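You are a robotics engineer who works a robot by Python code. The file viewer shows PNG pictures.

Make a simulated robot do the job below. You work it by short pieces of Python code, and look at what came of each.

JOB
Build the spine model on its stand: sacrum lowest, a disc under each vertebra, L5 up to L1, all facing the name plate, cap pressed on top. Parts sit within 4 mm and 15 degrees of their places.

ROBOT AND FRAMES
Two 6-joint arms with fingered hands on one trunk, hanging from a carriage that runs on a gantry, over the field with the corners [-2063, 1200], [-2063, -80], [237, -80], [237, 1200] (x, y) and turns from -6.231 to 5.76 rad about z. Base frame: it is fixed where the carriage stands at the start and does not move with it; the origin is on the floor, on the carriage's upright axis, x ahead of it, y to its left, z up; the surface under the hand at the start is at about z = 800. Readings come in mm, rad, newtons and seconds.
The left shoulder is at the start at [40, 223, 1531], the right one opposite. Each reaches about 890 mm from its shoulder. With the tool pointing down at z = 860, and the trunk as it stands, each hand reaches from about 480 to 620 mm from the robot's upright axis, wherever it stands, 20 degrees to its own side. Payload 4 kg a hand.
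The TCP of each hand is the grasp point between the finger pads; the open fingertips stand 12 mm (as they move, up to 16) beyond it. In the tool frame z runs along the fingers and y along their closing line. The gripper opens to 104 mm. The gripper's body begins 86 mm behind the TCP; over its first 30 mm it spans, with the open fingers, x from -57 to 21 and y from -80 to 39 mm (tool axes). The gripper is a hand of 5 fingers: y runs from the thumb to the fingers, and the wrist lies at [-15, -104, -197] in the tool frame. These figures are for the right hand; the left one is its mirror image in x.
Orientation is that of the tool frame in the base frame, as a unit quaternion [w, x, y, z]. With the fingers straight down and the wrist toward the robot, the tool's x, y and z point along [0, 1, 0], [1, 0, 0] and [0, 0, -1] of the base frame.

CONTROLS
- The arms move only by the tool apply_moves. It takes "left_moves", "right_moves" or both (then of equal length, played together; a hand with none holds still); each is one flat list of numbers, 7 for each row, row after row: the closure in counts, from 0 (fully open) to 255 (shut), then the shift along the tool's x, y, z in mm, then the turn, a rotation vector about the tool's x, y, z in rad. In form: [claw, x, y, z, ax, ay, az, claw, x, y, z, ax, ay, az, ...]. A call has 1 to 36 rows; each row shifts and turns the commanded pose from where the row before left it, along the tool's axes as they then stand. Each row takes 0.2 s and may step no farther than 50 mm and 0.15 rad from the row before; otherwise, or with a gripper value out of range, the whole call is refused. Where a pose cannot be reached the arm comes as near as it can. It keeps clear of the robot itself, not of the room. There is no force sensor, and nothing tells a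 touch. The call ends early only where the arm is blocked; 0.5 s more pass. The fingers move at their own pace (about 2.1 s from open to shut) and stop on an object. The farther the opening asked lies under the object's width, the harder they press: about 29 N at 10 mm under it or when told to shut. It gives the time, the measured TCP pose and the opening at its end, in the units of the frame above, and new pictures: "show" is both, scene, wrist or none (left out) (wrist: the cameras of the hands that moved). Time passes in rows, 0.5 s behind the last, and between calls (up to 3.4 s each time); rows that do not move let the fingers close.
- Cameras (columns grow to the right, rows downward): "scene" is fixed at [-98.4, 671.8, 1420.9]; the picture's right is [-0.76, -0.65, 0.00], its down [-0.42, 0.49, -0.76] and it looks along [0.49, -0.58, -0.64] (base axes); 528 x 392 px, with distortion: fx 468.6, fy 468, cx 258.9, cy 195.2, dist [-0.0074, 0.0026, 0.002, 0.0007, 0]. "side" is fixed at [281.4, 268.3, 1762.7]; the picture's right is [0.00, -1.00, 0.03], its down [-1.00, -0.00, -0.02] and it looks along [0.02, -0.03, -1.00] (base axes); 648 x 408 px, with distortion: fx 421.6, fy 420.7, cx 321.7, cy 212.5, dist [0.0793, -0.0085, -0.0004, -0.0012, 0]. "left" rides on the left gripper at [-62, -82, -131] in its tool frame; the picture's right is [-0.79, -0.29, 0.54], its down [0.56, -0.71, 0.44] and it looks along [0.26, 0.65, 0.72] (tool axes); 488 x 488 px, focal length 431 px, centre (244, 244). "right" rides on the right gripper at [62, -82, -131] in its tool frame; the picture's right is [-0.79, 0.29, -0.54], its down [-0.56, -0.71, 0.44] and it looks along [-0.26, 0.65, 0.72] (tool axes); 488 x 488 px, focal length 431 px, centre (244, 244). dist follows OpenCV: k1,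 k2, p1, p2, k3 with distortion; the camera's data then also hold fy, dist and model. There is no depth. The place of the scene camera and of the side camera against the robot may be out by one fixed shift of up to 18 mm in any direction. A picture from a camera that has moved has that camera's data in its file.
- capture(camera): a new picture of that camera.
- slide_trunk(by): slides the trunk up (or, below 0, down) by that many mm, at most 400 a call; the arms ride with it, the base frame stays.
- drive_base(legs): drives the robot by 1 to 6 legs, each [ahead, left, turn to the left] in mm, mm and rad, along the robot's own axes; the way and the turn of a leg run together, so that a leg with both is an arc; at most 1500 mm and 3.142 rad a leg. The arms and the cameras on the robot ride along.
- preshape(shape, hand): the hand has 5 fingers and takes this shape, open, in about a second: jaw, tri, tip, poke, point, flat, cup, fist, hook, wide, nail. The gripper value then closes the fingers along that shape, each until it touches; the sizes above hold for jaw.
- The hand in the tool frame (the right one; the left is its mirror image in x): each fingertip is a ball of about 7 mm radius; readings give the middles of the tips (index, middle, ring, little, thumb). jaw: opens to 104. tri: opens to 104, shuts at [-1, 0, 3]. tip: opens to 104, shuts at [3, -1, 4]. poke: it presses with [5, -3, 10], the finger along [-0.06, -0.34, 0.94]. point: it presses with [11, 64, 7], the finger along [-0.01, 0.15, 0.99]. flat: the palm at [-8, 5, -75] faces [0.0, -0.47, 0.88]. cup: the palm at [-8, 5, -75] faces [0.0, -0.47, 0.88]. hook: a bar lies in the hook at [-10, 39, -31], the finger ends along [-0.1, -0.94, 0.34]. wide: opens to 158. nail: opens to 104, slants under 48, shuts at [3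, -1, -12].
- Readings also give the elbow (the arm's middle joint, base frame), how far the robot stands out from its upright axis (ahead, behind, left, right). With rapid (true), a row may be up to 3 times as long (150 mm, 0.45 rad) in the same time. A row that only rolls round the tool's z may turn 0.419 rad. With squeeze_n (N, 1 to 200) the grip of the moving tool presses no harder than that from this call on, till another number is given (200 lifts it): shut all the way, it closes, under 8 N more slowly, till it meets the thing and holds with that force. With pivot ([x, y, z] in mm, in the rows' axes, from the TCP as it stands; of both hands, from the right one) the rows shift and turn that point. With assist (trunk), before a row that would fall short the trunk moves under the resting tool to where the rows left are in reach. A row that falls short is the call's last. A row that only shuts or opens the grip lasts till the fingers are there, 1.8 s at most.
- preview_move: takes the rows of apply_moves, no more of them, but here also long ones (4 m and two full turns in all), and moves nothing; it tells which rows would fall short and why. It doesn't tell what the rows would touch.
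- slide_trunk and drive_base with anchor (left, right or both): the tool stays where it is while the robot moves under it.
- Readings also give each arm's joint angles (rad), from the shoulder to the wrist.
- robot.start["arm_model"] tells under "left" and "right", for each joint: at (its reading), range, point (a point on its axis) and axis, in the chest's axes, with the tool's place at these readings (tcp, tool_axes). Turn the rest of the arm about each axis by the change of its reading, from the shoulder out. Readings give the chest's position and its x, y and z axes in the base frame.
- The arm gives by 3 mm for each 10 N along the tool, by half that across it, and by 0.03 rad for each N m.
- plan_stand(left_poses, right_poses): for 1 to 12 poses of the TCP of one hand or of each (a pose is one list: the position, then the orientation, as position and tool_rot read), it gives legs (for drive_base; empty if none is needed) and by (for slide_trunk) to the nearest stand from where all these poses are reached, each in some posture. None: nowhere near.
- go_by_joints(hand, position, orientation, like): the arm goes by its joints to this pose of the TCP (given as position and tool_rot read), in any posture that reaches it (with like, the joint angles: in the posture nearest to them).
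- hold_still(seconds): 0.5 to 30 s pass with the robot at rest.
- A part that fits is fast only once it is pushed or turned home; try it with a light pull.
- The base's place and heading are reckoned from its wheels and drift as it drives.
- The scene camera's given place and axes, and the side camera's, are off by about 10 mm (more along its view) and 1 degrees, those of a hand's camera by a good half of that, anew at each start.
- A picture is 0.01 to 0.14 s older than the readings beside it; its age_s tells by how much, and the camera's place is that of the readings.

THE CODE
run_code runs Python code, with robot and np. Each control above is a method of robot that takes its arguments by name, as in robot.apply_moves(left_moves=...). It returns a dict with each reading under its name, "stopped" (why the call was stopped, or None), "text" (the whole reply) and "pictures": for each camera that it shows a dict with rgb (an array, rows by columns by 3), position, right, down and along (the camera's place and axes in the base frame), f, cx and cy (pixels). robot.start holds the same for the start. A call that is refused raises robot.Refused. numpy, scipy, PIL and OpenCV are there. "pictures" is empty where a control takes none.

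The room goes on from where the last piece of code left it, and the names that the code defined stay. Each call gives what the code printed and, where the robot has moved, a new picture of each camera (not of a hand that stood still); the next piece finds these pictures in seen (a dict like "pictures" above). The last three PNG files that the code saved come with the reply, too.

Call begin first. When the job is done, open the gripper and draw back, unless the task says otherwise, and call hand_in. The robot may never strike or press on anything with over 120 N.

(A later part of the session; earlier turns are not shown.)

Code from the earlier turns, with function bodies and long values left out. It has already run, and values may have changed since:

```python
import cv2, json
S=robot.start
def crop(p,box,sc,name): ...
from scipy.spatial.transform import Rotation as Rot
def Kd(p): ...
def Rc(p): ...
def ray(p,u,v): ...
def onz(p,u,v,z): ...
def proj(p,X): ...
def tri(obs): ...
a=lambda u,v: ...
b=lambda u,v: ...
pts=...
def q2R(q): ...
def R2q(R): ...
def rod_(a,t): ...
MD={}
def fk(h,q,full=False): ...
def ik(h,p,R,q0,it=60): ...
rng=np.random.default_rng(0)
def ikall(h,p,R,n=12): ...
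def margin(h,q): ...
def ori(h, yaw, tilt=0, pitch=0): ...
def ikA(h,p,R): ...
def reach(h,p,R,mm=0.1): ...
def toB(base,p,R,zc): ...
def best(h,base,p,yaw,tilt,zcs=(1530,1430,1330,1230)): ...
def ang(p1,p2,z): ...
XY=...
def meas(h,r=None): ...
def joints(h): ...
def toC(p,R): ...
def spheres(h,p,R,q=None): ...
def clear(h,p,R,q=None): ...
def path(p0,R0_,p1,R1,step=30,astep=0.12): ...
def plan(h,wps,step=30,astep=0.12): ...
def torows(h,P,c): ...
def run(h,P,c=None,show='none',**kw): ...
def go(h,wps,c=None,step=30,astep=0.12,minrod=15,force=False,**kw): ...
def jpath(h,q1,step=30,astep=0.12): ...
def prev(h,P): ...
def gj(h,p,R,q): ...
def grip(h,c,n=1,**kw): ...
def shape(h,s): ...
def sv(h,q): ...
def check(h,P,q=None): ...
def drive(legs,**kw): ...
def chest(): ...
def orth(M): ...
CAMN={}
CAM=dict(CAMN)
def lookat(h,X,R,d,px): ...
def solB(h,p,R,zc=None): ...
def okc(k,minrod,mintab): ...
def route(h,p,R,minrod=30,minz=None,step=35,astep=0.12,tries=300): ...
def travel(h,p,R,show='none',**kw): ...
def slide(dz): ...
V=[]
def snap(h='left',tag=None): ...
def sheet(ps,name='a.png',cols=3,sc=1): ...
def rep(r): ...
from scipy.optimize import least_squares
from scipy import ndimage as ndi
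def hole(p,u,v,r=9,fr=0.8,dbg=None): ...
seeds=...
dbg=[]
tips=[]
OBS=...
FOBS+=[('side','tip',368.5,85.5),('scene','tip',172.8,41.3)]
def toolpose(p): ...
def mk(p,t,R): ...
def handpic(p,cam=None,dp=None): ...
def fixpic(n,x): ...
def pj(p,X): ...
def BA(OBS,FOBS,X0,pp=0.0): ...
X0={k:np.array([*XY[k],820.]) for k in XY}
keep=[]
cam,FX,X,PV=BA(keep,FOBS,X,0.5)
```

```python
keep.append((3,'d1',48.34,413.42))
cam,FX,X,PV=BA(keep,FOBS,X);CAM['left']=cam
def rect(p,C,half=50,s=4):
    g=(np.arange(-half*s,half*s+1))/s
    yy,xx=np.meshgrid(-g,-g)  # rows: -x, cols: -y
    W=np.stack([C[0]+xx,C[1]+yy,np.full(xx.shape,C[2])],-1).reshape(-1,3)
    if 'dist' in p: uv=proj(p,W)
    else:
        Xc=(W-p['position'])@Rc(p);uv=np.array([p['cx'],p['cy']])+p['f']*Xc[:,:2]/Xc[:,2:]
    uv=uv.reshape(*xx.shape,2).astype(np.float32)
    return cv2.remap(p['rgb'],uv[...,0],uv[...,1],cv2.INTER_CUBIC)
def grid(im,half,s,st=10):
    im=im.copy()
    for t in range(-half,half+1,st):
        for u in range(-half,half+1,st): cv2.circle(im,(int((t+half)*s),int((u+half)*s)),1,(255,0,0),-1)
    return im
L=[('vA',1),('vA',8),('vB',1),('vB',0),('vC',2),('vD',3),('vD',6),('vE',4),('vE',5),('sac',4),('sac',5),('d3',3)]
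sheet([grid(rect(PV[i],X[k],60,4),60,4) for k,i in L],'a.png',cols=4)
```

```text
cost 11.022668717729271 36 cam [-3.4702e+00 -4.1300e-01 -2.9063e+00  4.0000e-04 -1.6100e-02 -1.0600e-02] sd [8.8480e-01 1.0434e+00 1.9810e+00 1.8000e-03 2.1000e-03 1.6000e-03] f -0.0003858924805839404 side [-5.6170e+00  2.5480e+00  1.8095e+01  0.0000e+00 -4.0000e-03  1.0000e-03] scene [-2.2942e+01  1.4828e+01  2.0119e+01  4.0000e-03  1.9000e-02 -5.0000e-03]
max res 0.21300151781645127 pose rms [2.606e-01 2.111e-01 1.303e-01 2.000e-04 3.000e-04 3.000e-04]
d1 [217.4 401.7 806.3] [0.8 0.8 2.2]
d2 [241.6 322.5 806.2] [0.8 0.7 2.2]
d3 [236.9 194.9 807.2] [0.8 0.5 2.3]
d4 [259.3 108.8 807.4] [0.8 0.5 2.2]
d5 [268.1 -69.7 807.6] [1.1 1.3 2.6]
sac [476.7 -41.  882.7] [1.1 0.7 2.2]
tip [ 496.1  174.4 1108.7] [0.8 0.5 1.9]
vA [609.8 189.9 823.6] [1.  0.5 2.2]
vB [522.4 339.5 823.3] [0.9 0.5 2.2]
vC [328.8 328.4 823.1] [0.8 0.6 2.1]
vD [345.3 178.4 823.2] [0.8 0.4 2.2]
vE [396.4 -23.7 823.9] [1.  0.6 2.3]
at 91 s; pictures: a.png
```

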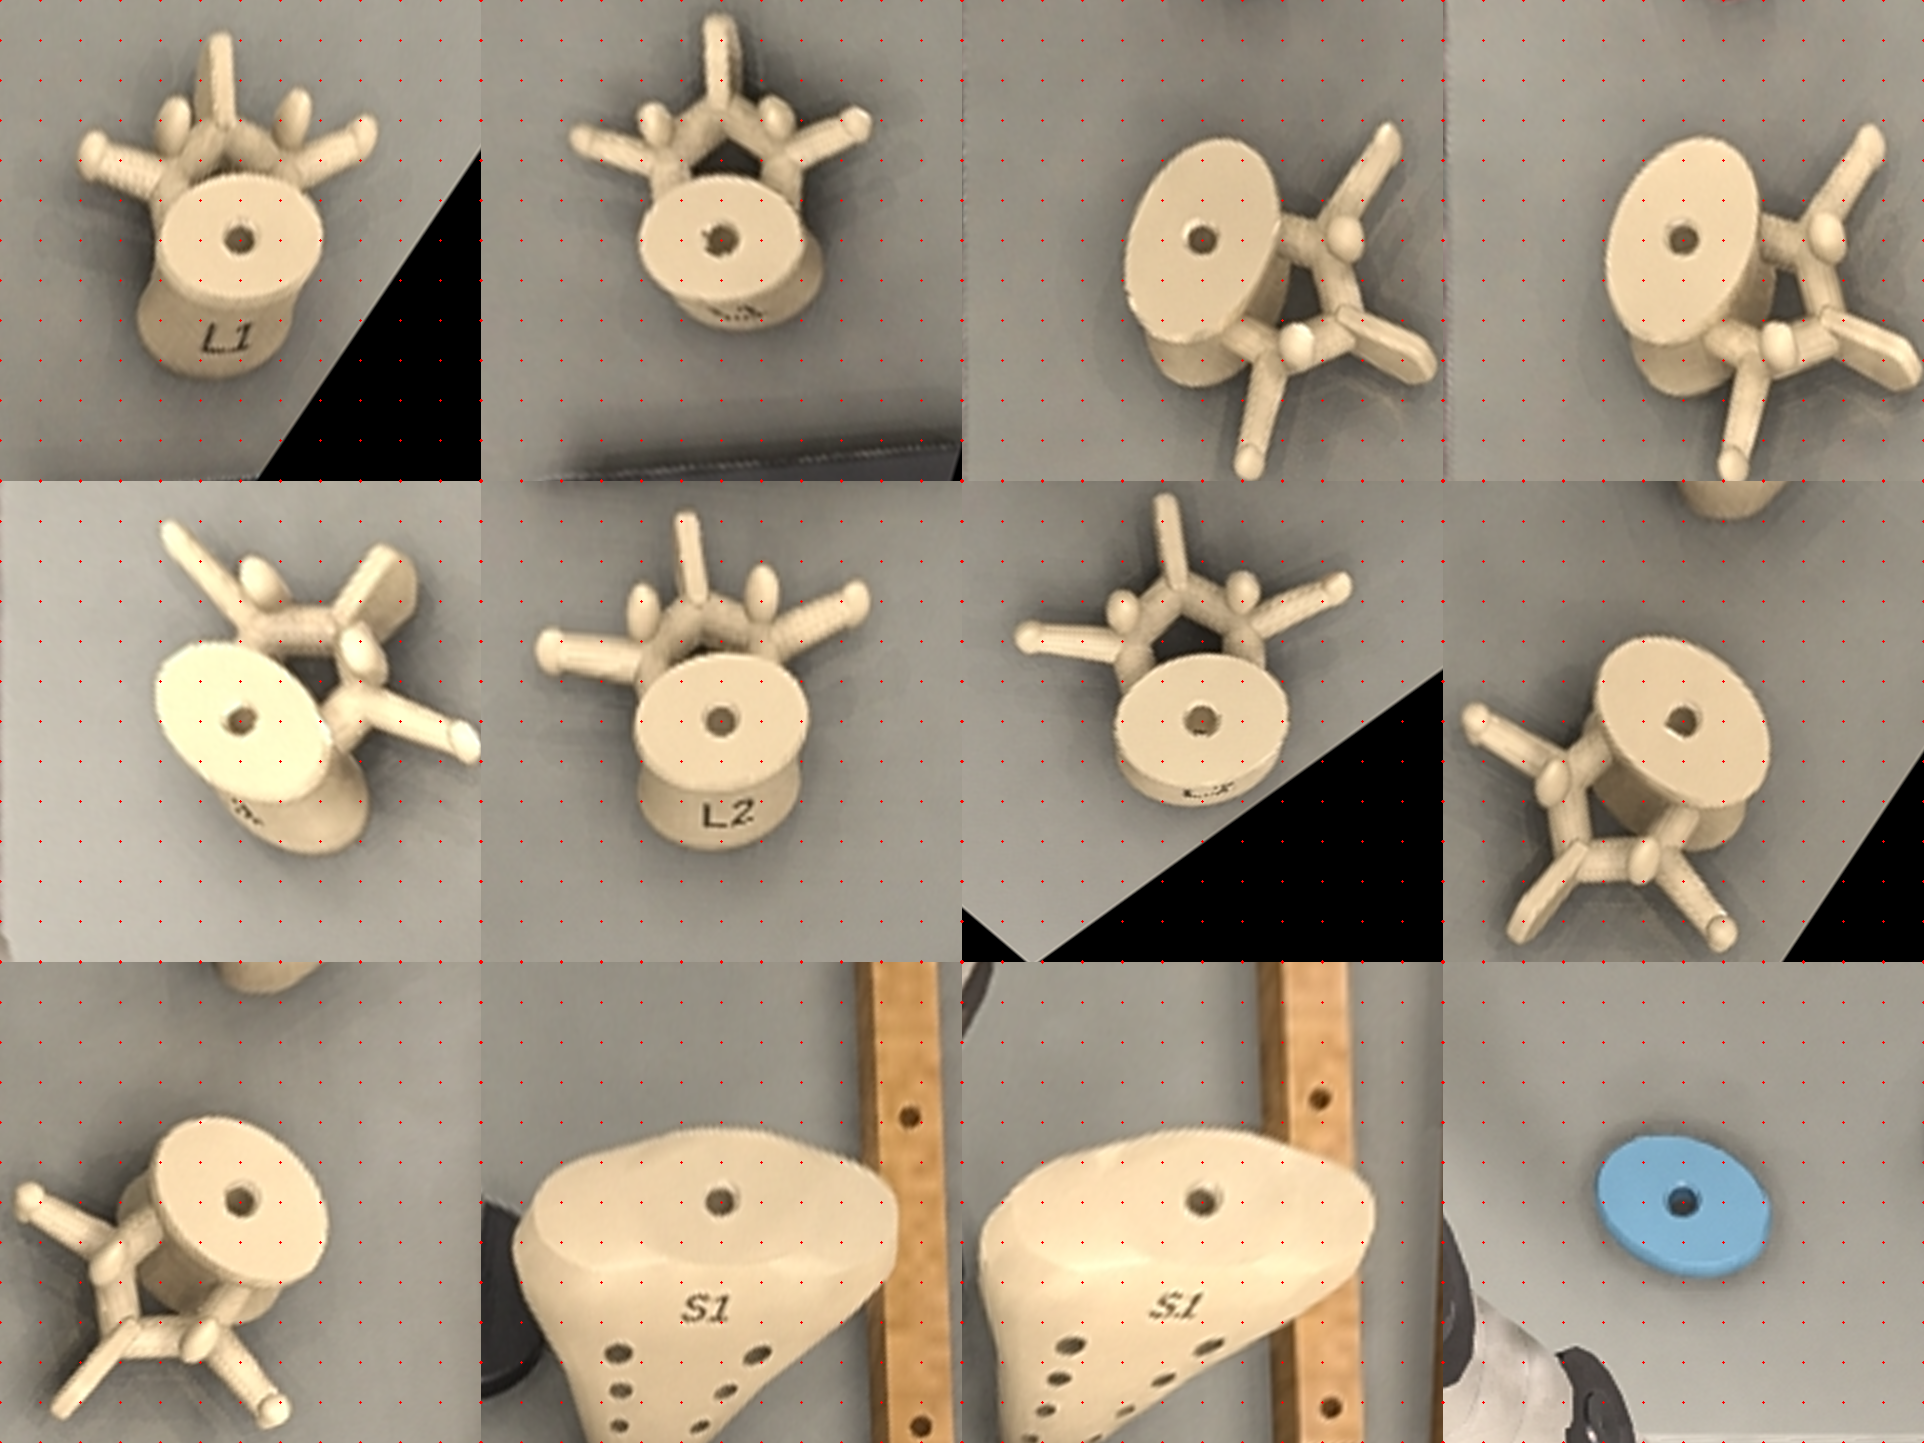

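```python
ROD=np.array([496.1,174.4,1110]);ZT=799.
def camsearch(h,Xt,n=60000,cond=None,box=((50,200),(70,330))):
    out=[];c,Rb=chest();m=MD[h];ct,cR=CAM[h]
    for i in range(n):
        w,tl,pi=rng.uniform(-60,180),rng.uniform(-30,70),rng.uniform(-50,60);d=rng.uniform(200,520);px=(rng.uniform(*box[0]),rng.uniform(*box[1]))
        R=ori(h,w,tl,pi);p=lookat(h,Xt,R,d,px);C=p+R@ct;v=Xt-C
        az=np.degrees(np.arctan2(v[1],v[0]));el=np.degrees(np.arcsin(-v[2]/d))
        if not cond(az,el,d,p,C):continue
        qs=solB(h,p,R)
        if qs and margin(h,qs[0])>0.15 and abs(sv(h,qs[0]))>0.1: out.append(dict(d=round(d),az=round(az),el=round(el),w=round(w),tl=round(tl),pi=round(pi),px=np.round(px),p=p,R=R,q=qs[0]))
    return out
def shw(o):
    for x in o:print({k:(v.round(2 if k=='q' else 0) if k in 'pq' else v) for k,v in x.items() if k!='R'})
o1=camsearch('right',np.array([496,174,1112.]),40000,lambda az,el,d,p,C:75<az<130 and -2<el<18);o1.sort(key=lambda x:x['d']);shw(o1[:6])
o2=camsearch('right',np.array([440,-35,840.]),15000,lambda az,el,d,p,C:(az>110 or az<-150) and 15<el<45 and p[2]>980);o2.sort(key=lambda x:-x['az']);print();shw(o2[:6])
```

```text
{'d': 419, 'az': 75, 'el': 14, 'w': 62, 'tl': 41, 'pi': -46, 'px': array([ 67., 283.]), 'p': array([ 485.,  -98., 1145.]), 'q': array([ 0.78, -0.22,  0.65,  1.36, -1.25, -0.95])}
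{'d': 429, 'az': 76, 'el': 14, 'w': 56, 'tl': 45, 'pi': -40, 'px': array([ 56., 261.]), 'p': array([ 483., -112., 1136.]), 'q': array([ 0.76, -0.21,  0.69,  1.28, -1.25, -0.83])}
{'d': 442, 'az': 78, 'el': 18, 'w': 31, 'tl': 49, 'pi': 4, 'px': array([67., 86.]), 'p': array([ 443., -149., 1110.]), 'q': array([ 0.81, -0.25,  0.71,  0.82, -1.48, -0.42])}
{'d': 473, 'az': 77, 'el': 15, 'w': 36, 'tl': 68, 'pi': -24, 'px': array([ 61., 304.]), 'p': array([ 462., -150., 1143.]), 'q': array([ 0.61, -0.15,  0.96,  1.25, -1.29, -0.28])}
{'d': 478, 'az': 78, 'el': 12, 'w': 66, 'tl': -7, 'pi': -34, 'px': array([68., 84.]), 'p': array([ 523., -184., 1158.]), 'q': array([ 0.76, -0.19,  0.94,  1.05, -1.33, -1.47])}
{'d': 483, 'az': 78, 'el': 16, 'w': 55, 'tl': 48, 'pi': -27, 'px': array([ 98., 210.]), 'p': array([ 464., -162., 1147.]), 'q': array([ 0.84, -0.16,  0.68,  1.17, -1.45, -0.69])}
at 91 s; pictures: none, as the robot has not moved
```

```python
n0=len(V)
def rview(Xt,cond,n=6000,key=lambda x:x['d']):
    o=camsearch('right',np.array(Xt,float),n,cond,box=((90,170),(130,300)));o.sort(key=key);shw(o[:1])
    for x in o[:5]:
        try: travel('right',x['p'],x['R'],minrod=60,tries=60);return snap('right')
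        except RuntimeError as e:print(e)
rview((440,-35,840),lambda az,el,d,p,C:az>70 and 25<el<50 and p[2]>1000,key=lambda x:-x['az'])
rview((440,-35,840),lambda az,el,d,p,C:45<el<70 and p[2]>1000)
rview((330,20,810),lambda az,el,d,p,C:30<el<60 and p[2]>1000 and az>40)
OBSV=o1[0]
travel('right',OBSV['p'],OBSV['R'],minrod=60);snap('right')
sheet(V[n0:],cols=2,sc=1.7)
```

```text
{'d': 519, 'az': 87, 'el': 49, 'w': -46, 'tl': 43, 'pi': 57, 'px': array([162., 298.]), 'p': array([ 415., -291., 1089.]), 'q': array([ 0.66, -0.01,  0.98,  0.8 , -1.58,  0.42])}
right at [ 417.1 -289.1 1088.4] err [ 2.1  1.7 -0.7] [ 4. -2. -1.] open 98.3 t 93.2
{'d': 382, 'az': 62, 'el': 53, 'w': 23, 'tl': 34, 'pi': 1, 'px': array([144., 294.]), 'p': array([ 396., -185., 1001.]), 'q': array([ 0.44, -0.24,  1.09,  0.59, -1.29, -0.5 ])}
right at [ 395.6 -185.7 1002.6] err [-0.6 -0.5  1.6] [ 8. 10. -8.] open 98.3 t 95.2
{'d': 445, 'az': 64, 'el': 47, 'w': 50, 'tl': 26, 'pi': -12, 'px': array([164., 297.]), 'p': array([ 270., -174., 1008.]), 'q': array([ 0.09, -0.24,  1.59,  0.71, -1.59, -0.88])}
STOP None [126.1 -11.8  -5.2] time: 95.4
left_position: [416.4, 371.7, 1078.6]
left_tool_rot: [0.002, 0.906, 0.424, 0.0]
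left_opening: 103.6
left_shape: jaw
left_fingertips: [[-10.8, 57.8, 3.0], [10.6, 59.6, 3.6], [31.3, 59.0, 0.0], [55.6, 55.1, -17.8], [0.4, -58.9, 2.1]]
left_joint angles: [-0.478, 1.309, 0.0, 1.665, 1.649, -0.527, -0.593]
left_elbow: [69.0, 464.2, 1440.2]
right_position: [395.8, -185.7, 1002.8]
right_tool_rot: [-0.254, 0.531, 0.793, 0.157]
right_opening: 98.3
right_shape: jaw
right_fingertips: [[10.5, 58.3, 3.3], [-9.7, 59.0, 3.6], [-31.5, 59.6, 0.5], [-54.4, 54.3, -18.4], [0.2, -59.4, 1.7]]
right_joint angles: [0.436, -0.241, 0.0, 1.1, 0.595, -1.299, -0.476]
right_elbow: [55.5, -254.6, 1243.0]
right hand out of reach, approached as far as the arm can: row 1 (row 1: the arm would meet the robot's body; short by 34.0 mm and 0.105 rad)
right joints allow a turn about the tool's z of: [0.0, -0.524]
trunk travel left (down, up): [-784.0, 16.0]
robot x, y, heading: [-107.8, -62.6, -0.274]
stands out: [606.0, 94.0, 664.0, 290.0]
chest position: [-108.4, -60.2, 1531.4]
chest axes: [[0.962, -0.2731, 0.0], [0.2731, 0.962, 0.0], [0.0, 0.0, 1.0]]
stopped
right at [ 359.7 -213.  1010.9] err [ 2.1 -1.6  1.2] [-1. -5.  3.] open 98.3 t 97.1
right at [ 487.4 -100.3 1142.5] err [ 2.5 -2.1 -2.1] [-7.  1.  4.] open 98.3 t 98.9
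at 99 s; pictures: scene, right, side, a.png
```

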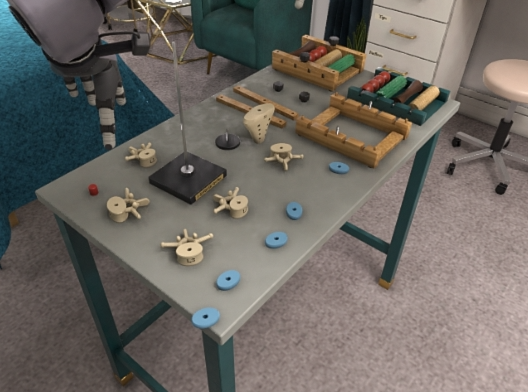

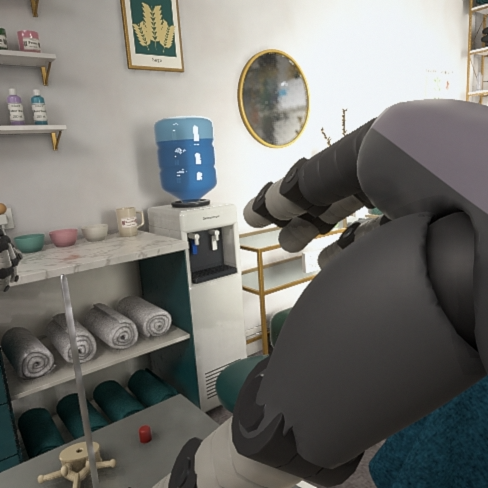

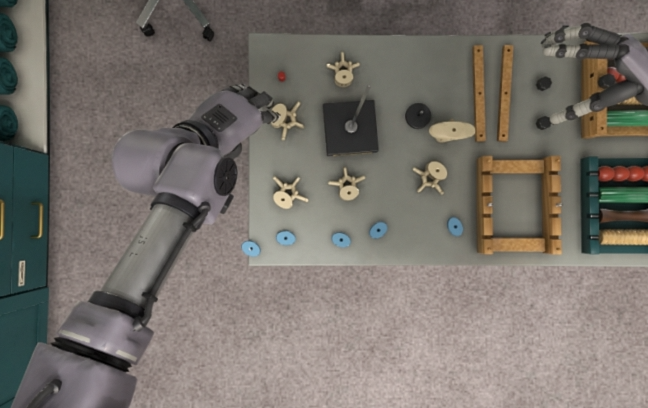

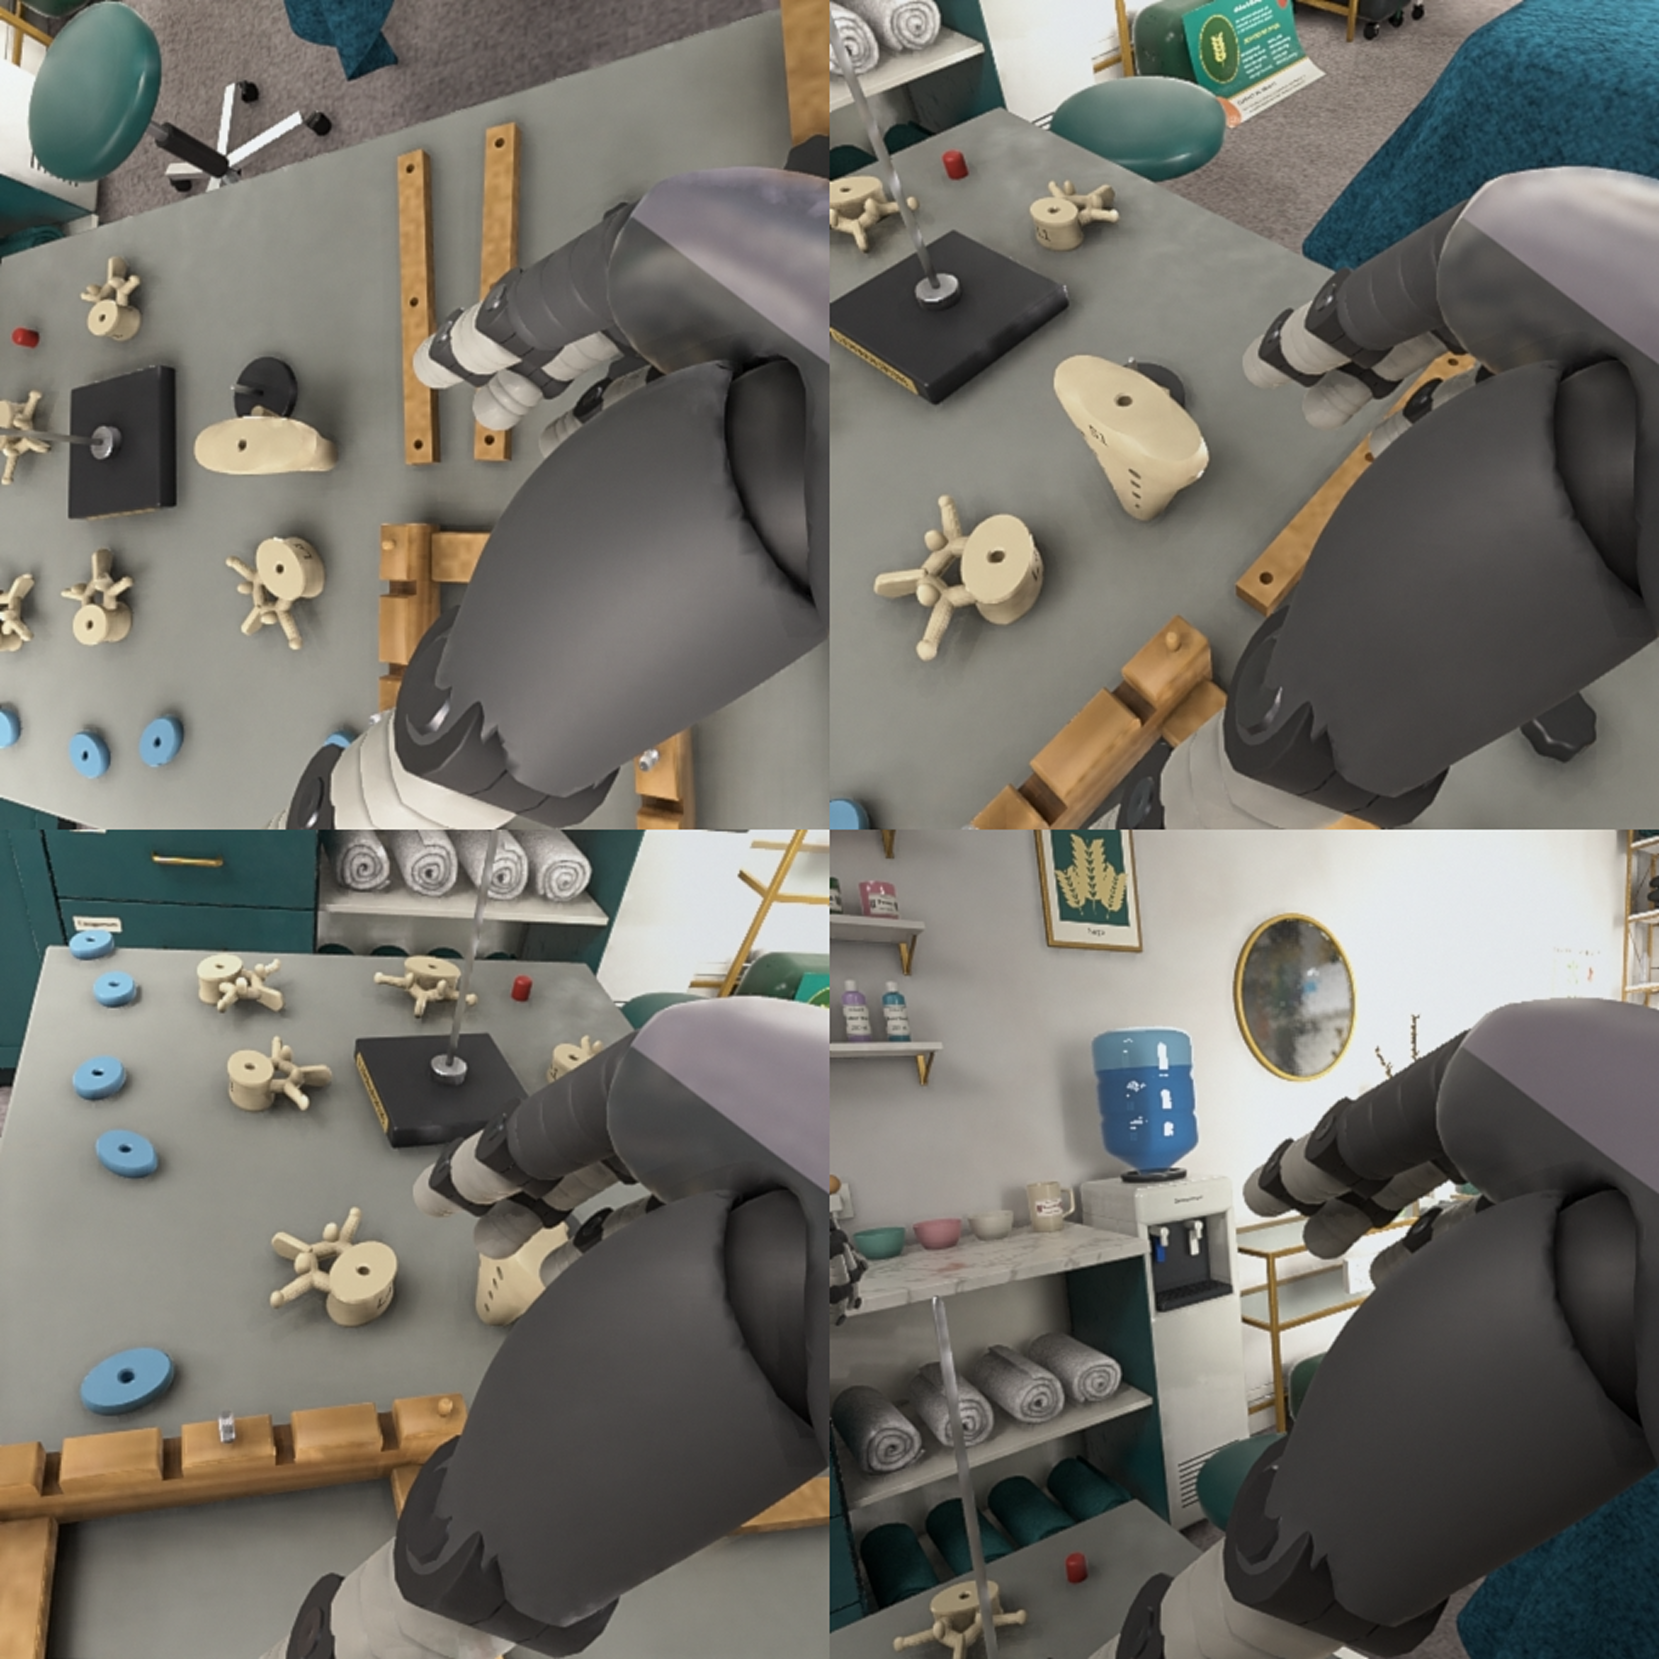

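```python
def zoom(p,u,v,r,s): 
    M=np.array([[1/s,0,u-r],[0,1/s,v-r]],np.float32)
    return cv2.warpAffine(p['rgb'],M,(int(2*r*s),int(2*r*s)),flags=cv2.INTER_CUBIC|cv2.WARP_INVERSE_MAP)
sheet([np.rot90(zoom(V[12],172,333,30,8),-1).copy(),zoom(V[14],215,266,30,8),zoom(V[12],157,255,48,5),zoom(seen['right'],63,290,30,8)],cols=4)
s_=lambda u,v,c,r:((u-c*829.6+.5)/1.7-.5,(v-r*829.6+.5)/1.7-.5)
sd2={12:{'vA':s_(104,317,0,0),'sac':s_(242,445,0,0),'vE':s_(279,568,0,0),'vD':s_(89,625,0,0),'d3':s_(85,756,0,0),'d4':s_(157,742,0,0)},
13:{'vA':s_(1053,211,1,0),'sac':s_(1124,401,1,0),'vE':s_(996,556,1,0),'vB':s_(846,189,1,0)},
14:{'d1':s_(90,940,0,1),'d2':s_(114,985,0,1),'d3':s_(98,1073,0,1),'d4':s_(124,1150,0,1),'d5':s_(126,1376,0,1),'vC':s_(220,966,0,1),'vD':s_(249,1066,0,1),'vE':s_(362,1271,0,1),'vB':s_(432,966,0,1)},
15:{'vB':s_(964,1595,1,1)}}
dbg=[]
for i in sd2:
    for k,(u,v) in sd2[i].items(): keep.append((i,k,*hole(V[i],u,v,r=7,dbg=dbg)))
sheet(dbg,'b.png',cols=10)
```

```text
at 99 s; pictures: a.png, b.png
```

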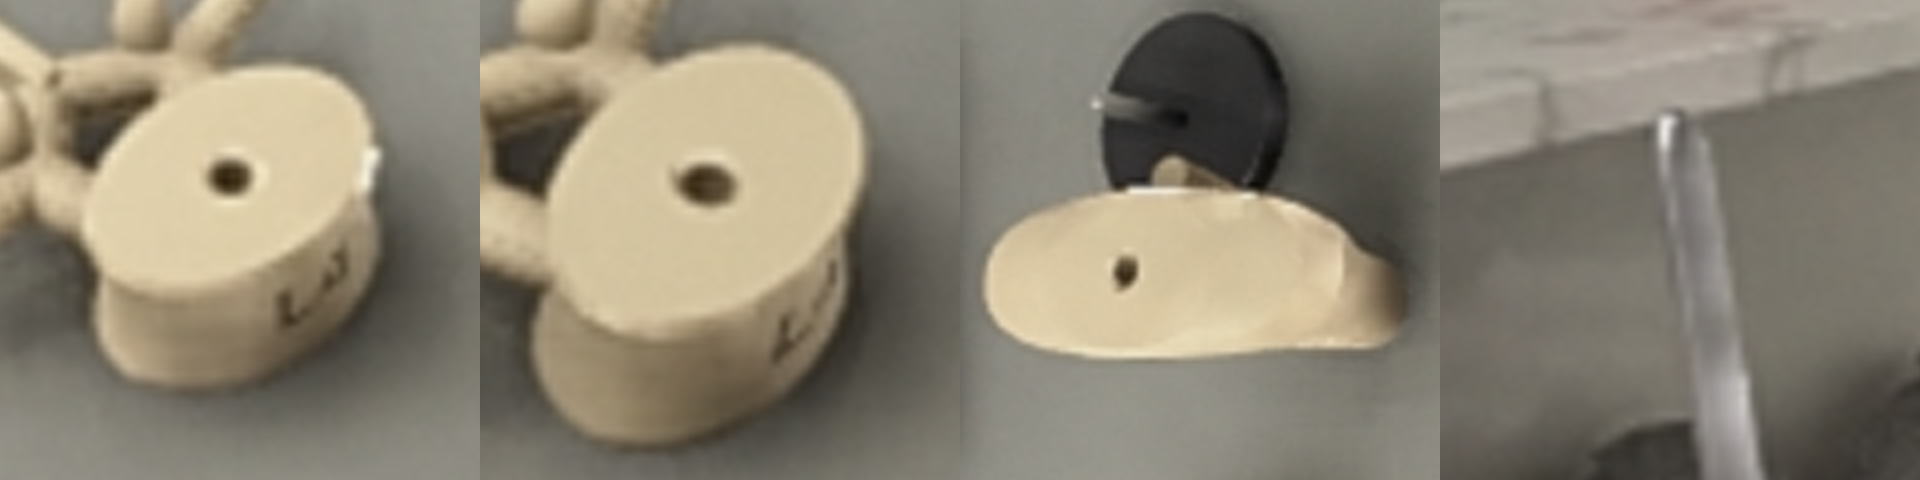

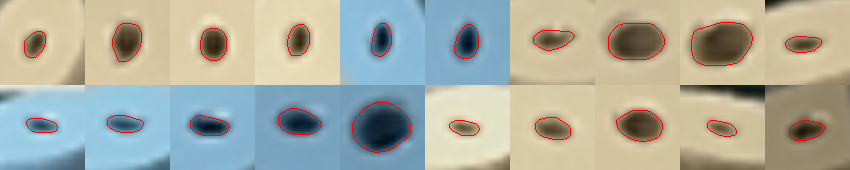

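```python
def lowest(h,p,R):
    s=1 if h=='right' else -1
    pts_=np.array([[11,66,10],[-10,66,10],[-31,66,8],[-62,62,-11],[0,-66,10],[-57,-80,-86],[-57,39,-86],[21,39,-86],[21,-80,-86]])*[s,1,1]
    return (p+pts_@R.T)[:,2].min()
def lview(Xt,cond,n=6000,key=lambda x:x['d'],h='left'):
    o=camsearch(h,np.array(Xt,float),n,cond,box=((300,400),(150,330)));o=[x for x in o if lowest(h,x['p'],x['R'])>880 and clear(h,x['p'],x['R'],x['q'])[0]>50 and x['q'][1]>-0.1];o.sort(key=key);shw(o[:1])
    for x in o[:5]:
        try: travel(h,x['p'],x['R'],minrod=45,tries=60);return snap(h)
        except RuntimeError as e:print(e)
n0=len(V)
lview((330,320,820),lambda az,el,d,p,C:el>78 and p[2]>900)
lview((240,340,807),lambda az,el,d,p,C:el>70 and p[2]>900 and d>300)
lview((520,339,820),lambda az,el,d,p,C:el<24 and p[2]>900)
lview((330,328,820),lambda az,el,d,p,C:el<28 and p[2]>900)
lview((600,338,810),lambda az,el,d,p,C:el>30 and p[2]>900,key=lambda x:x['az'])
lview((345,178,820),lambda az,el,d,p,C:el>70 and p[2]>900,key=lambda x:x['d']-x['w'])
sheet(V[n0:],cols=3,sc=1.3)
```

```text
{'d': 262, 'az': 138, 'el': 81, 'w': 36, 'tl': -6, 'pi': 33, 'px': array([374., 266.]), 'p': array([311., 356., 929.]), 'q': array([-0.18,  0.62,  1.45,  0.51, -1.32,  0.86])}
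left at [311.1 354.4 929.3] err [-0.1 -1.5  0.3] [-4.  3.  6.] open 103.6 t 101.8
{'d': 301, 'az': 79, 'el': 72, 'w': 52, 'tl': -2, 'pi': 10, 'px': array([377., 309.]), 'p': array([202., 338., 950.]), 'q': array([-0.71,  0.51,  1.9 , -0.11, -1.14,  1.56])}
left at [202.  338.3 950.2] err [-0.5 -0.  -0. ] [-3. -0.  1.] open 103.6 t 103.3
{'d': 401, 'az': 58, 'el': 23, 'w': 42, 'tl': -28, 'pi': -24, 'px': array([347., 211.]), 'p': array([352., 188., 928.]), 'q': array([-0.08, -0.1 ,  1.11, -1.41, -1.14,  1.44])}
left at [350.6 186.4 931.2] err [-1.5 -1.3  2.8] [1. 2. 4.] open 103.6 t 105.3
{'d': 358, 'az': 24, 'el': 22, 'w': 8, 'tl': -28, 'pi': -36, 'px': array([397., 288.]), 'p': array([158., 300., 934.]), 'q': array([-0.83,  0.31,  1.36, -2.16, -0.84,  2.33])}
left at [159.2 300.7 933.8] err [0.9 0.9 0.3] [-3. -1. -2.] open 103.6 t 107.3
{'d': 449, 'az': -171, 'el': 84, 'w': 127, 'tl': 1, 'pi': 40, 'px': array([302., 201.]), 'p': array([ 610.,  289., 1100.]), 'q': array([ 0.78,  0.47,  0.78,  0.37, -1.58,  2.16])}
left at [ 608.3  288.7 1098.7] err [-1.3 -0.6 -1. ] [ 1. -0. -0.] open 103.7 t 114.6
{'d': 251, 'az': -169, 'el': 71, 'w': 147, 'tl': -9, 'pi': 17, 'px': array([369., 270.]), 'p': array([343., 140., 918.]), 'q': array([ 0.15,  0.08,  1.33,  0.12, -1.86,  2.81])}
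left at [345.9 140.5 920.6] err [2.8 0.8 2.8] [ 1. -5.  0.] open 103.7 t 117.8
at 118 s; pictures: scene, left, side, a.png
```

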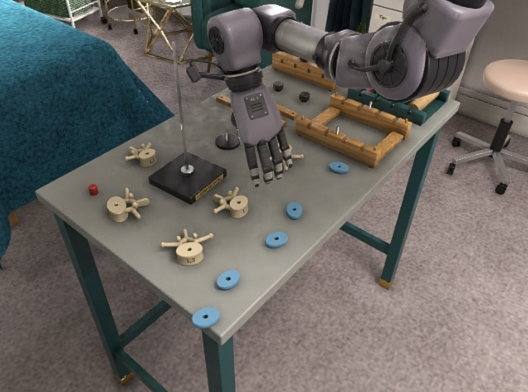

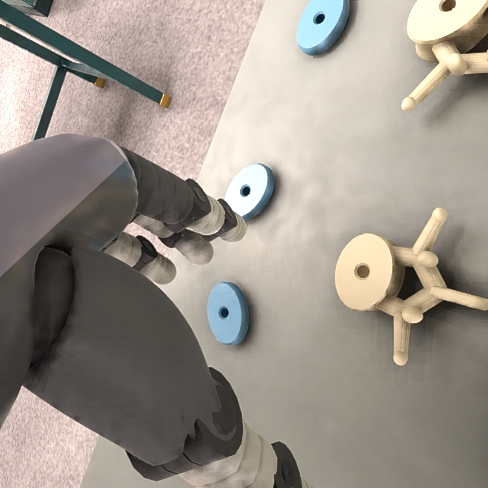

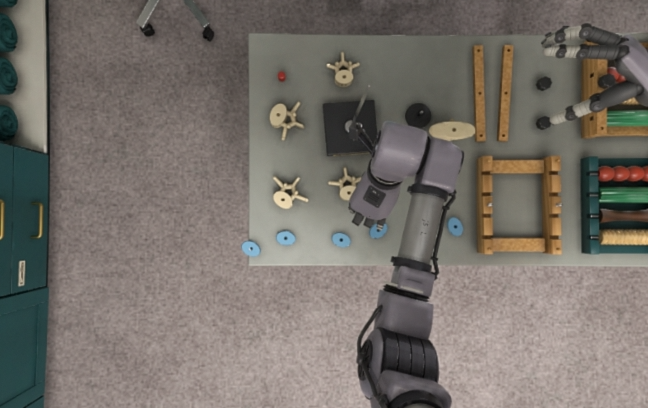

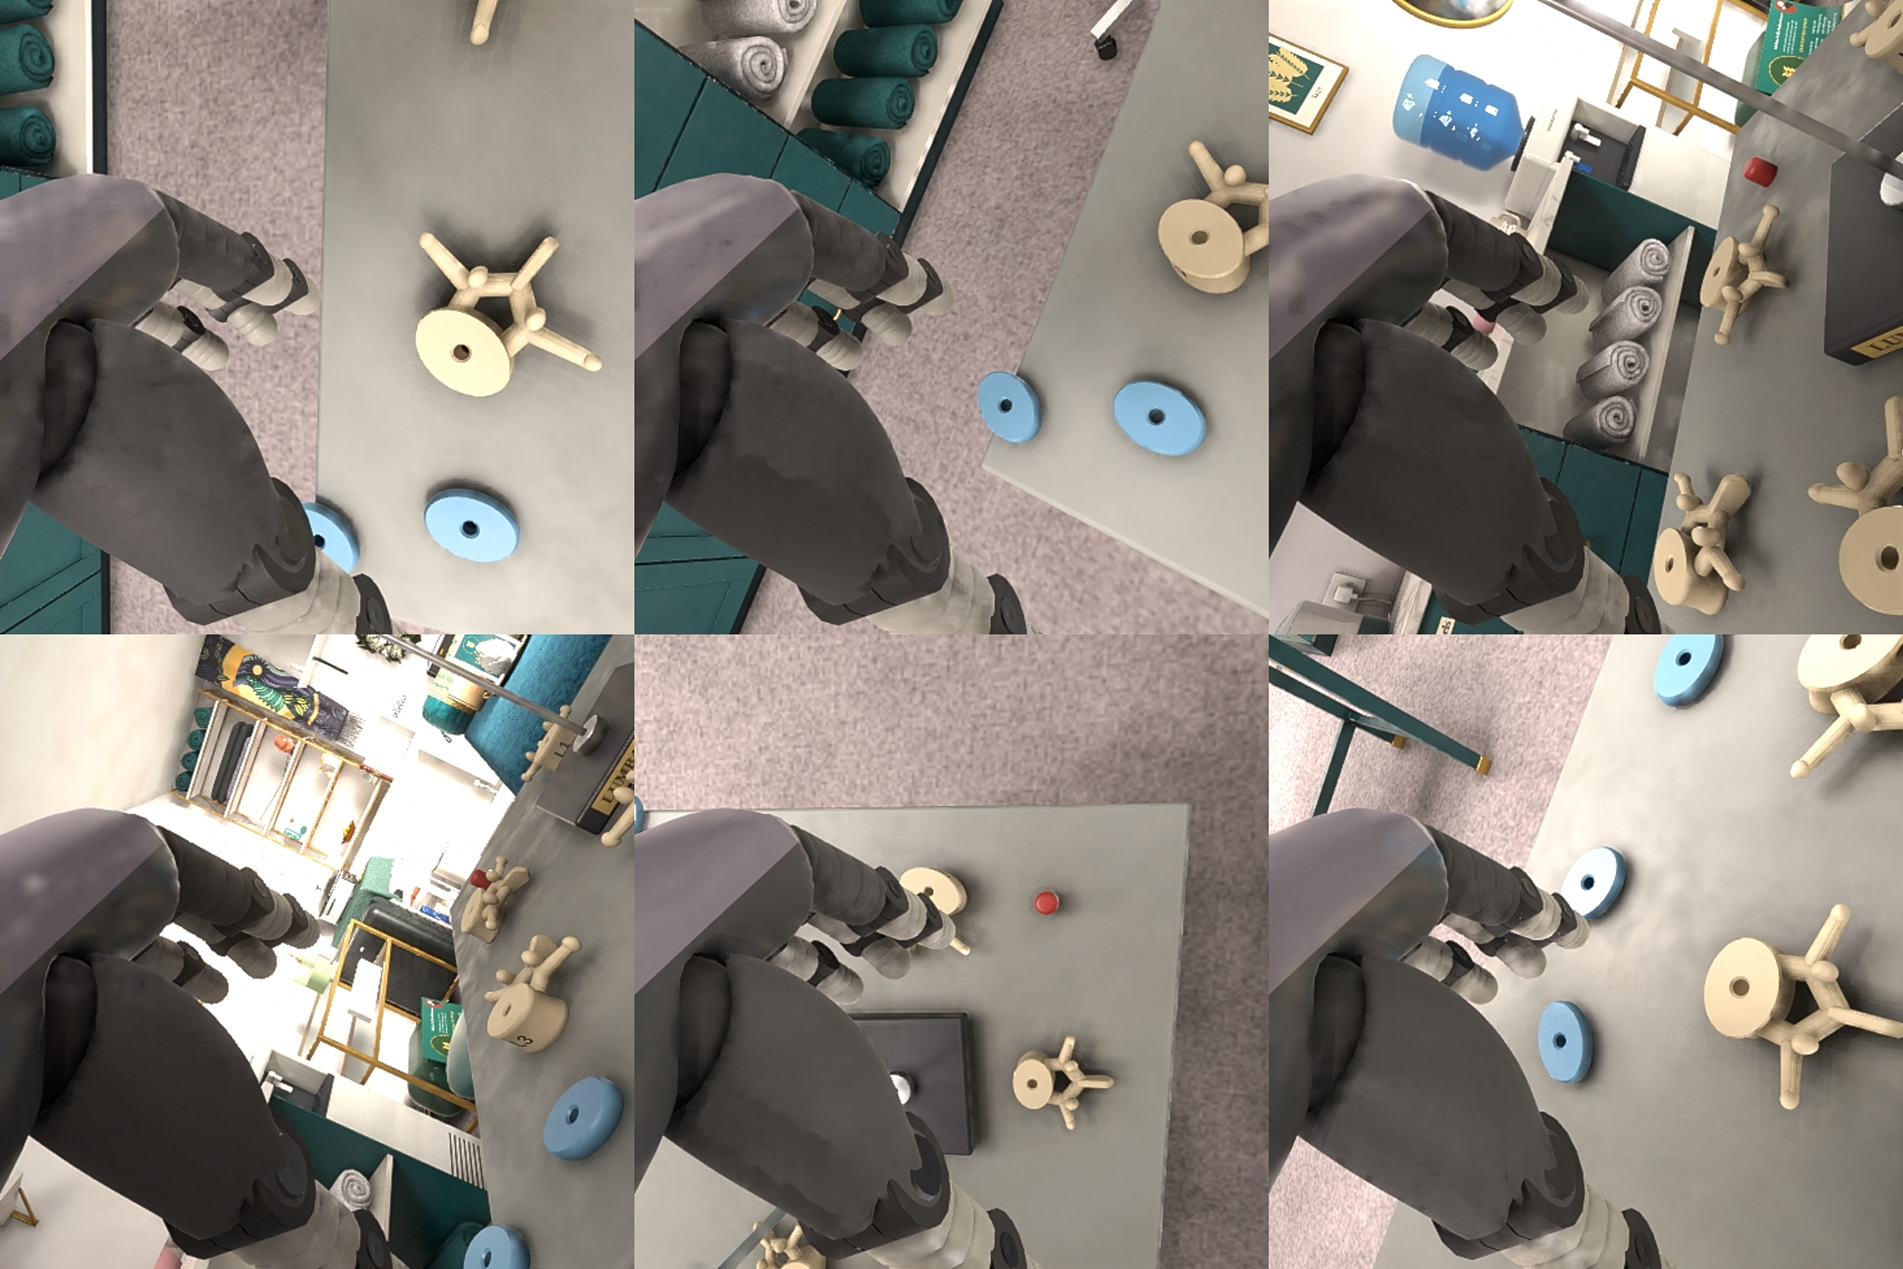

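```python
vis={16:['vC','d2'],17:['vC','d1','d2'],18:['vB','vC'],19:['vC','d2'],20:['vA'],21:['vD','d2','d3','d4']}
dbg=[]
for i in vis:
    p=handpic(V[i])
    for k in vis[i]:
        u=pj(p,X[k]);x=hole(V[i],*u,r=11 if i not in(18,19,20) else 7,dbg=dbg);print(i,k,np.round(np.array(x)-u,1));keep.append((i,k,*x))
sheet(dbg,'b.png',cols=7)
keep.append((15,'tip',63-30+(1676-1440)/8,290-30+112/8))
def BA(OBS,FOBS,X0):
    names=sorted({o[1] for o in OBS+FOBS});vi=sorted({o[0] for o in OBS})
    def un(x):
        cam={h:(CAMN[h][0]+x[o:o+3],CAMN[h][1]@Rot.from_rotvec(x[o+3:o+6]).as_matrix()) for h,o in(('left',0),('right',18))}
        fx={'side':fixpic('side',x[6:12]),'scene':fixpic('scene',x[12:18])}
        X={n:x[24+3*i:27+3*i] for i,n in enumerate(names)};o=24+3*len(names)
        pv={i:handpic(V[i],cam[V[i]['hand']],x[o+6*j:o+6*j+6]) for j,i in enumerate(vi)}
        return cam,fx,X,pv,x[o:].reshape(-1,6)
    def f(x):
        cam,fx,X,pv,d=un(x)
        r=[(pj(pv[i],X[k])-(u,v))/0.3 for i,k,u,v in OBS]+[(pj(fx[n],X[k])-(u,v))/0.3 for n,k,u,v in FOBS]
        return np.r_[np.ravel(r),(d/[.5,.5,.5,.001,.001,.001]).ravel(),x[:3]/5,x[3:6]/.012,x[6:9]/18,x[9:12]/.02,x[12:15]/18,x[15:18]/.02,x[18:21]/5,x[21:24]/.012]
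    x0=np.r_[np.zeros(24),np.ravel([X0[n] for n in names]),np.zeros(6*len(vi))]
    s=least_squares(f,x0,loss='soft_l1',x_scale='jac');sdv=np.sqrt(np.diag(np.linalg.inv(s.jac.T@s.jac)))
    np.set_printoptions(suppress=True,linewidth=160)
    print('cost',s.cost,len(OBS),'L',s.x[:6].round(4),sdv[:6].round(4),'R',s.x[18:24].round(4),sdv[18:24].round(4))
    cam,fx,X,pv,d=un(s.x);print('max res',np.abs(s.fun[:2*len(OBS)]).max()*.3,'pose rms',d.std(0).round(4))
    for i,n in enumerate(names):print(n,X[n].round(1),sdv[24+3*i:27+3*i].round(1))
    return cam,fx,X,pv
cam,FX,X,PV=BA(keep,FOBS,X);CAM.update(cam)
```

```text
16 vC [-1.1  3.8]
16 d2 [-1.6  5.2]
17 vC [-1.6  3. ]
17 d1 [-2.4  3.2]
17 d2 [-2.3  4. ]
18 vB [-2.9  0.6]
18 vC [-3.  -0.1]
19 vC [-3.5  1.1]
19 d2 [-4.5  0.5]
20 vA [-0.8  0.7]
21 vD [-2.7  3. ]
21 d2 [-4.   0.8]
21 d3 [-2.4  1.9]
21 d4 [-2.1  2.5]
cost 34.24852811432348 71 L [-4.5418 -0.5281 -5.2741 -0.0007 -0.016  -0.0103] [0.4168 0.4366 0.5754 0.0011 0.0012 0.001 ] R [-4.7457  3.4823  2.6919 -0.0035 -0.0095 -0.0171] [0.8275 0.7555 0.81   0.0012 0.0015 0.0012]
max res 0.6509707597458032 pose rms [0.4201 0.2501 0.2752 0.0002 0.0003 0.0003]
d1 [216.4 401.4 809.3] [0.4 0.5 0.6]
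d2 [240.4 322.2 809.4] [0.3 0.3 0.5]
d3 [236.3 194.7 809.4] [0.3 0.3 0.5]
d4 [258.9 108.4 809.3] [0.3 0.3 0.5]
d5 [267.5 -70.2 809.6] [0.5 0.5 0.8]
sac [476.6 -41.5 884.5] [0.4 0.4 0.5]
tip [ 495.6  174.1 1111.2] [0.4 0.3 0.5]
vA [609.2 189.8 825.8] [0.4 0.3 0.6]
vB [521.6 339.2 825.8] [0.4 0.3 0.5]
vC [328.3 328.2 825.5] [0.3 0.3 0.5]
vD [344.8 178.1 825.4] [0.3 0.3 0.5]
vE [396.2 -24.3 825.3] [0.3 0.3 0.5]
at 118 s; pictures: b.png
```

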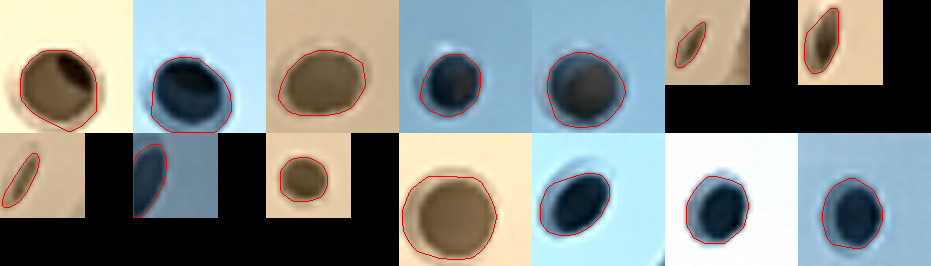

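```python
def ellfit(p,C,a_,b_,th0=None,dbg=None,s=6,half=34):
    im=rect(p,C,half,s).astype(np.float32);g=cv2.GaussianBlur(im,(0,0),1.5)
    gx=np.stack([cv2.Sobel(g[...,c],cv2.CV_32F,1,0) for c in range(3)],-1);gy=np.stack([cv2.Sobel(g[...,c],cv2.CV_32F,0,1) for c in range(3)],-1)
    t=np.linspace(0,2*np.pi,120,endpoint=False)
    def P(x):
        c,sn=np.cos(x[2]),np.sin(x[2]);ex,ey=x[3]*np.cos(t),x[4]*np.sin(t);nx,ny=np.cos(t)/x[3],np.sin(t)/x[4];n=np.hypot(nx,ny);nx,ny=nx/n,ny/n
        return (half-(x[1]+sn*ex+c*ey))*s,(half-(x[0]+c*ex-sn*ey))*s,-(sn*nx+c*ny),-(c*nx-sn*ny)
    def sc_(x):
        u,v,nu,nv=P(x);S_=lambda A:np.stack([ndi.map_coordinates(A[...,c],[v,u],order=1) for c in range(3)],1)
        e=np.linalg.norm(S_(gx)*nu[:,None]+S_(gy)*nv[:,None],axis=1);return -np.sqrt(e+1).mean()
    from scipy.optimize import minimize
    ths=np.radians(np.arange(0,180,5)) if th0 is None else np.radians(th0+np.arange(-20,21,4))
    x0=min(([0,0,th,a_,b_] for th in ths),key=sc_);x0=np.array(x0)
    r=minimize(sc_,x0,method='Nelder-Mead',options=dict(initial_simplex=np.vstack([x0,x0+np.diag([.7,.7,.05,.7,.7])]),xatol=.01,fatol=1e-4));x=r.x
    if dbg is not None:
        o=np.clip(im,0,255).astype(np.uint8).copy();u,v,_,_=P(x)
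        for a1,b1 in zip(u[::2],v[::2]):cv2.circle(o,(int(round(a1)),int(round(b1))),1,(255,0,0),-1)
        dbg.append(o)
    return np.array([C[0]+x[0],C[1]+x[1],np.degrees(x[2])%180,2*x[3],2*x[4]])
SZ={'vA':(20.5,15.5),'vD':(21.7,16.3),'vC':(23,17),'vE':(24.3,17.7),'vB':(26,18)}
for k in ('d1','d2','d3','d4','d5'):SZ[k]=(21.5,16)
dbg=[]
for k,ii in {'vA':(20,8),'vD':(21,6),'vC':(16,17),'vE':(13,5),'vB':(1,11),'d1':(17,),'d2':(16,17),'d3':(3,2),'d4':(9,3),'d5':(14,)}.items():
    for i in ii:
        C=X[k].copy();C[2]=826 if k[0]=='v' else 807
        print(k,i,ellfit(PV[i],C,*SZ[k],dbg=dbg,s=4).round(1))
sheet(dbg,'a.png',cols=6)
sheet([grid(rect(PV[i],[495,174,z],80,4),80,4) for i,z in((3,818),(11,818),(12,818))],'b.png')
sheet([zoom(V[18],378,131,25,8),zoom(V[0],367,203,25,8),zoom(V[20],317,206,25,8),zoom(V[3],325,146,25,8)],'c.png',cols=4)
```

```text
vA 20 [609.5 189.7  94.   40.3  31.2]
vA 8 [609.5 189.9  93.5  40.7  31.4]
vD 21 [345.4 178.1 100.   43.1  31.8]
vD 6 [344.8 178.2  99.   43.4  32.9]
vC 16 [328.4 328.3  54.3  46.3  32.8]
vC 17 [328.1 328.   54.6  47.2  33.6]
vE 13 [396.8 -24.2  48.2  48.2  34.7]
vE 5 [396.6 -24.5  48.2  49.1  33.7]
vB 1 [521.4 339.2 158.4  52.9  35.6]
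vB 11 [521.6 339.6 156.7  52.9  35. ]
d1 17 [216.5 403.1  56.3  45.1  31.1]
d2 16 [239.3 323.   82.5  43.4  30.7]
d2 17 [240.3 322.7  79.1  44.9  31.4]
d3 3 [236.6 194.7  65.9  44.8  32.9]
d3 2 [236.8 194.3  66.8  45.6  32.6]
d4 9 [259.4 107.8 130.6  45.7  32.5]
d4 3 [259.  108.1 134.   46.3  32.5]
d5 14 [267.2 -68.3  22.9  43.8  30.6]
at 118 s; pictures: a.png, b.png, c.png
```

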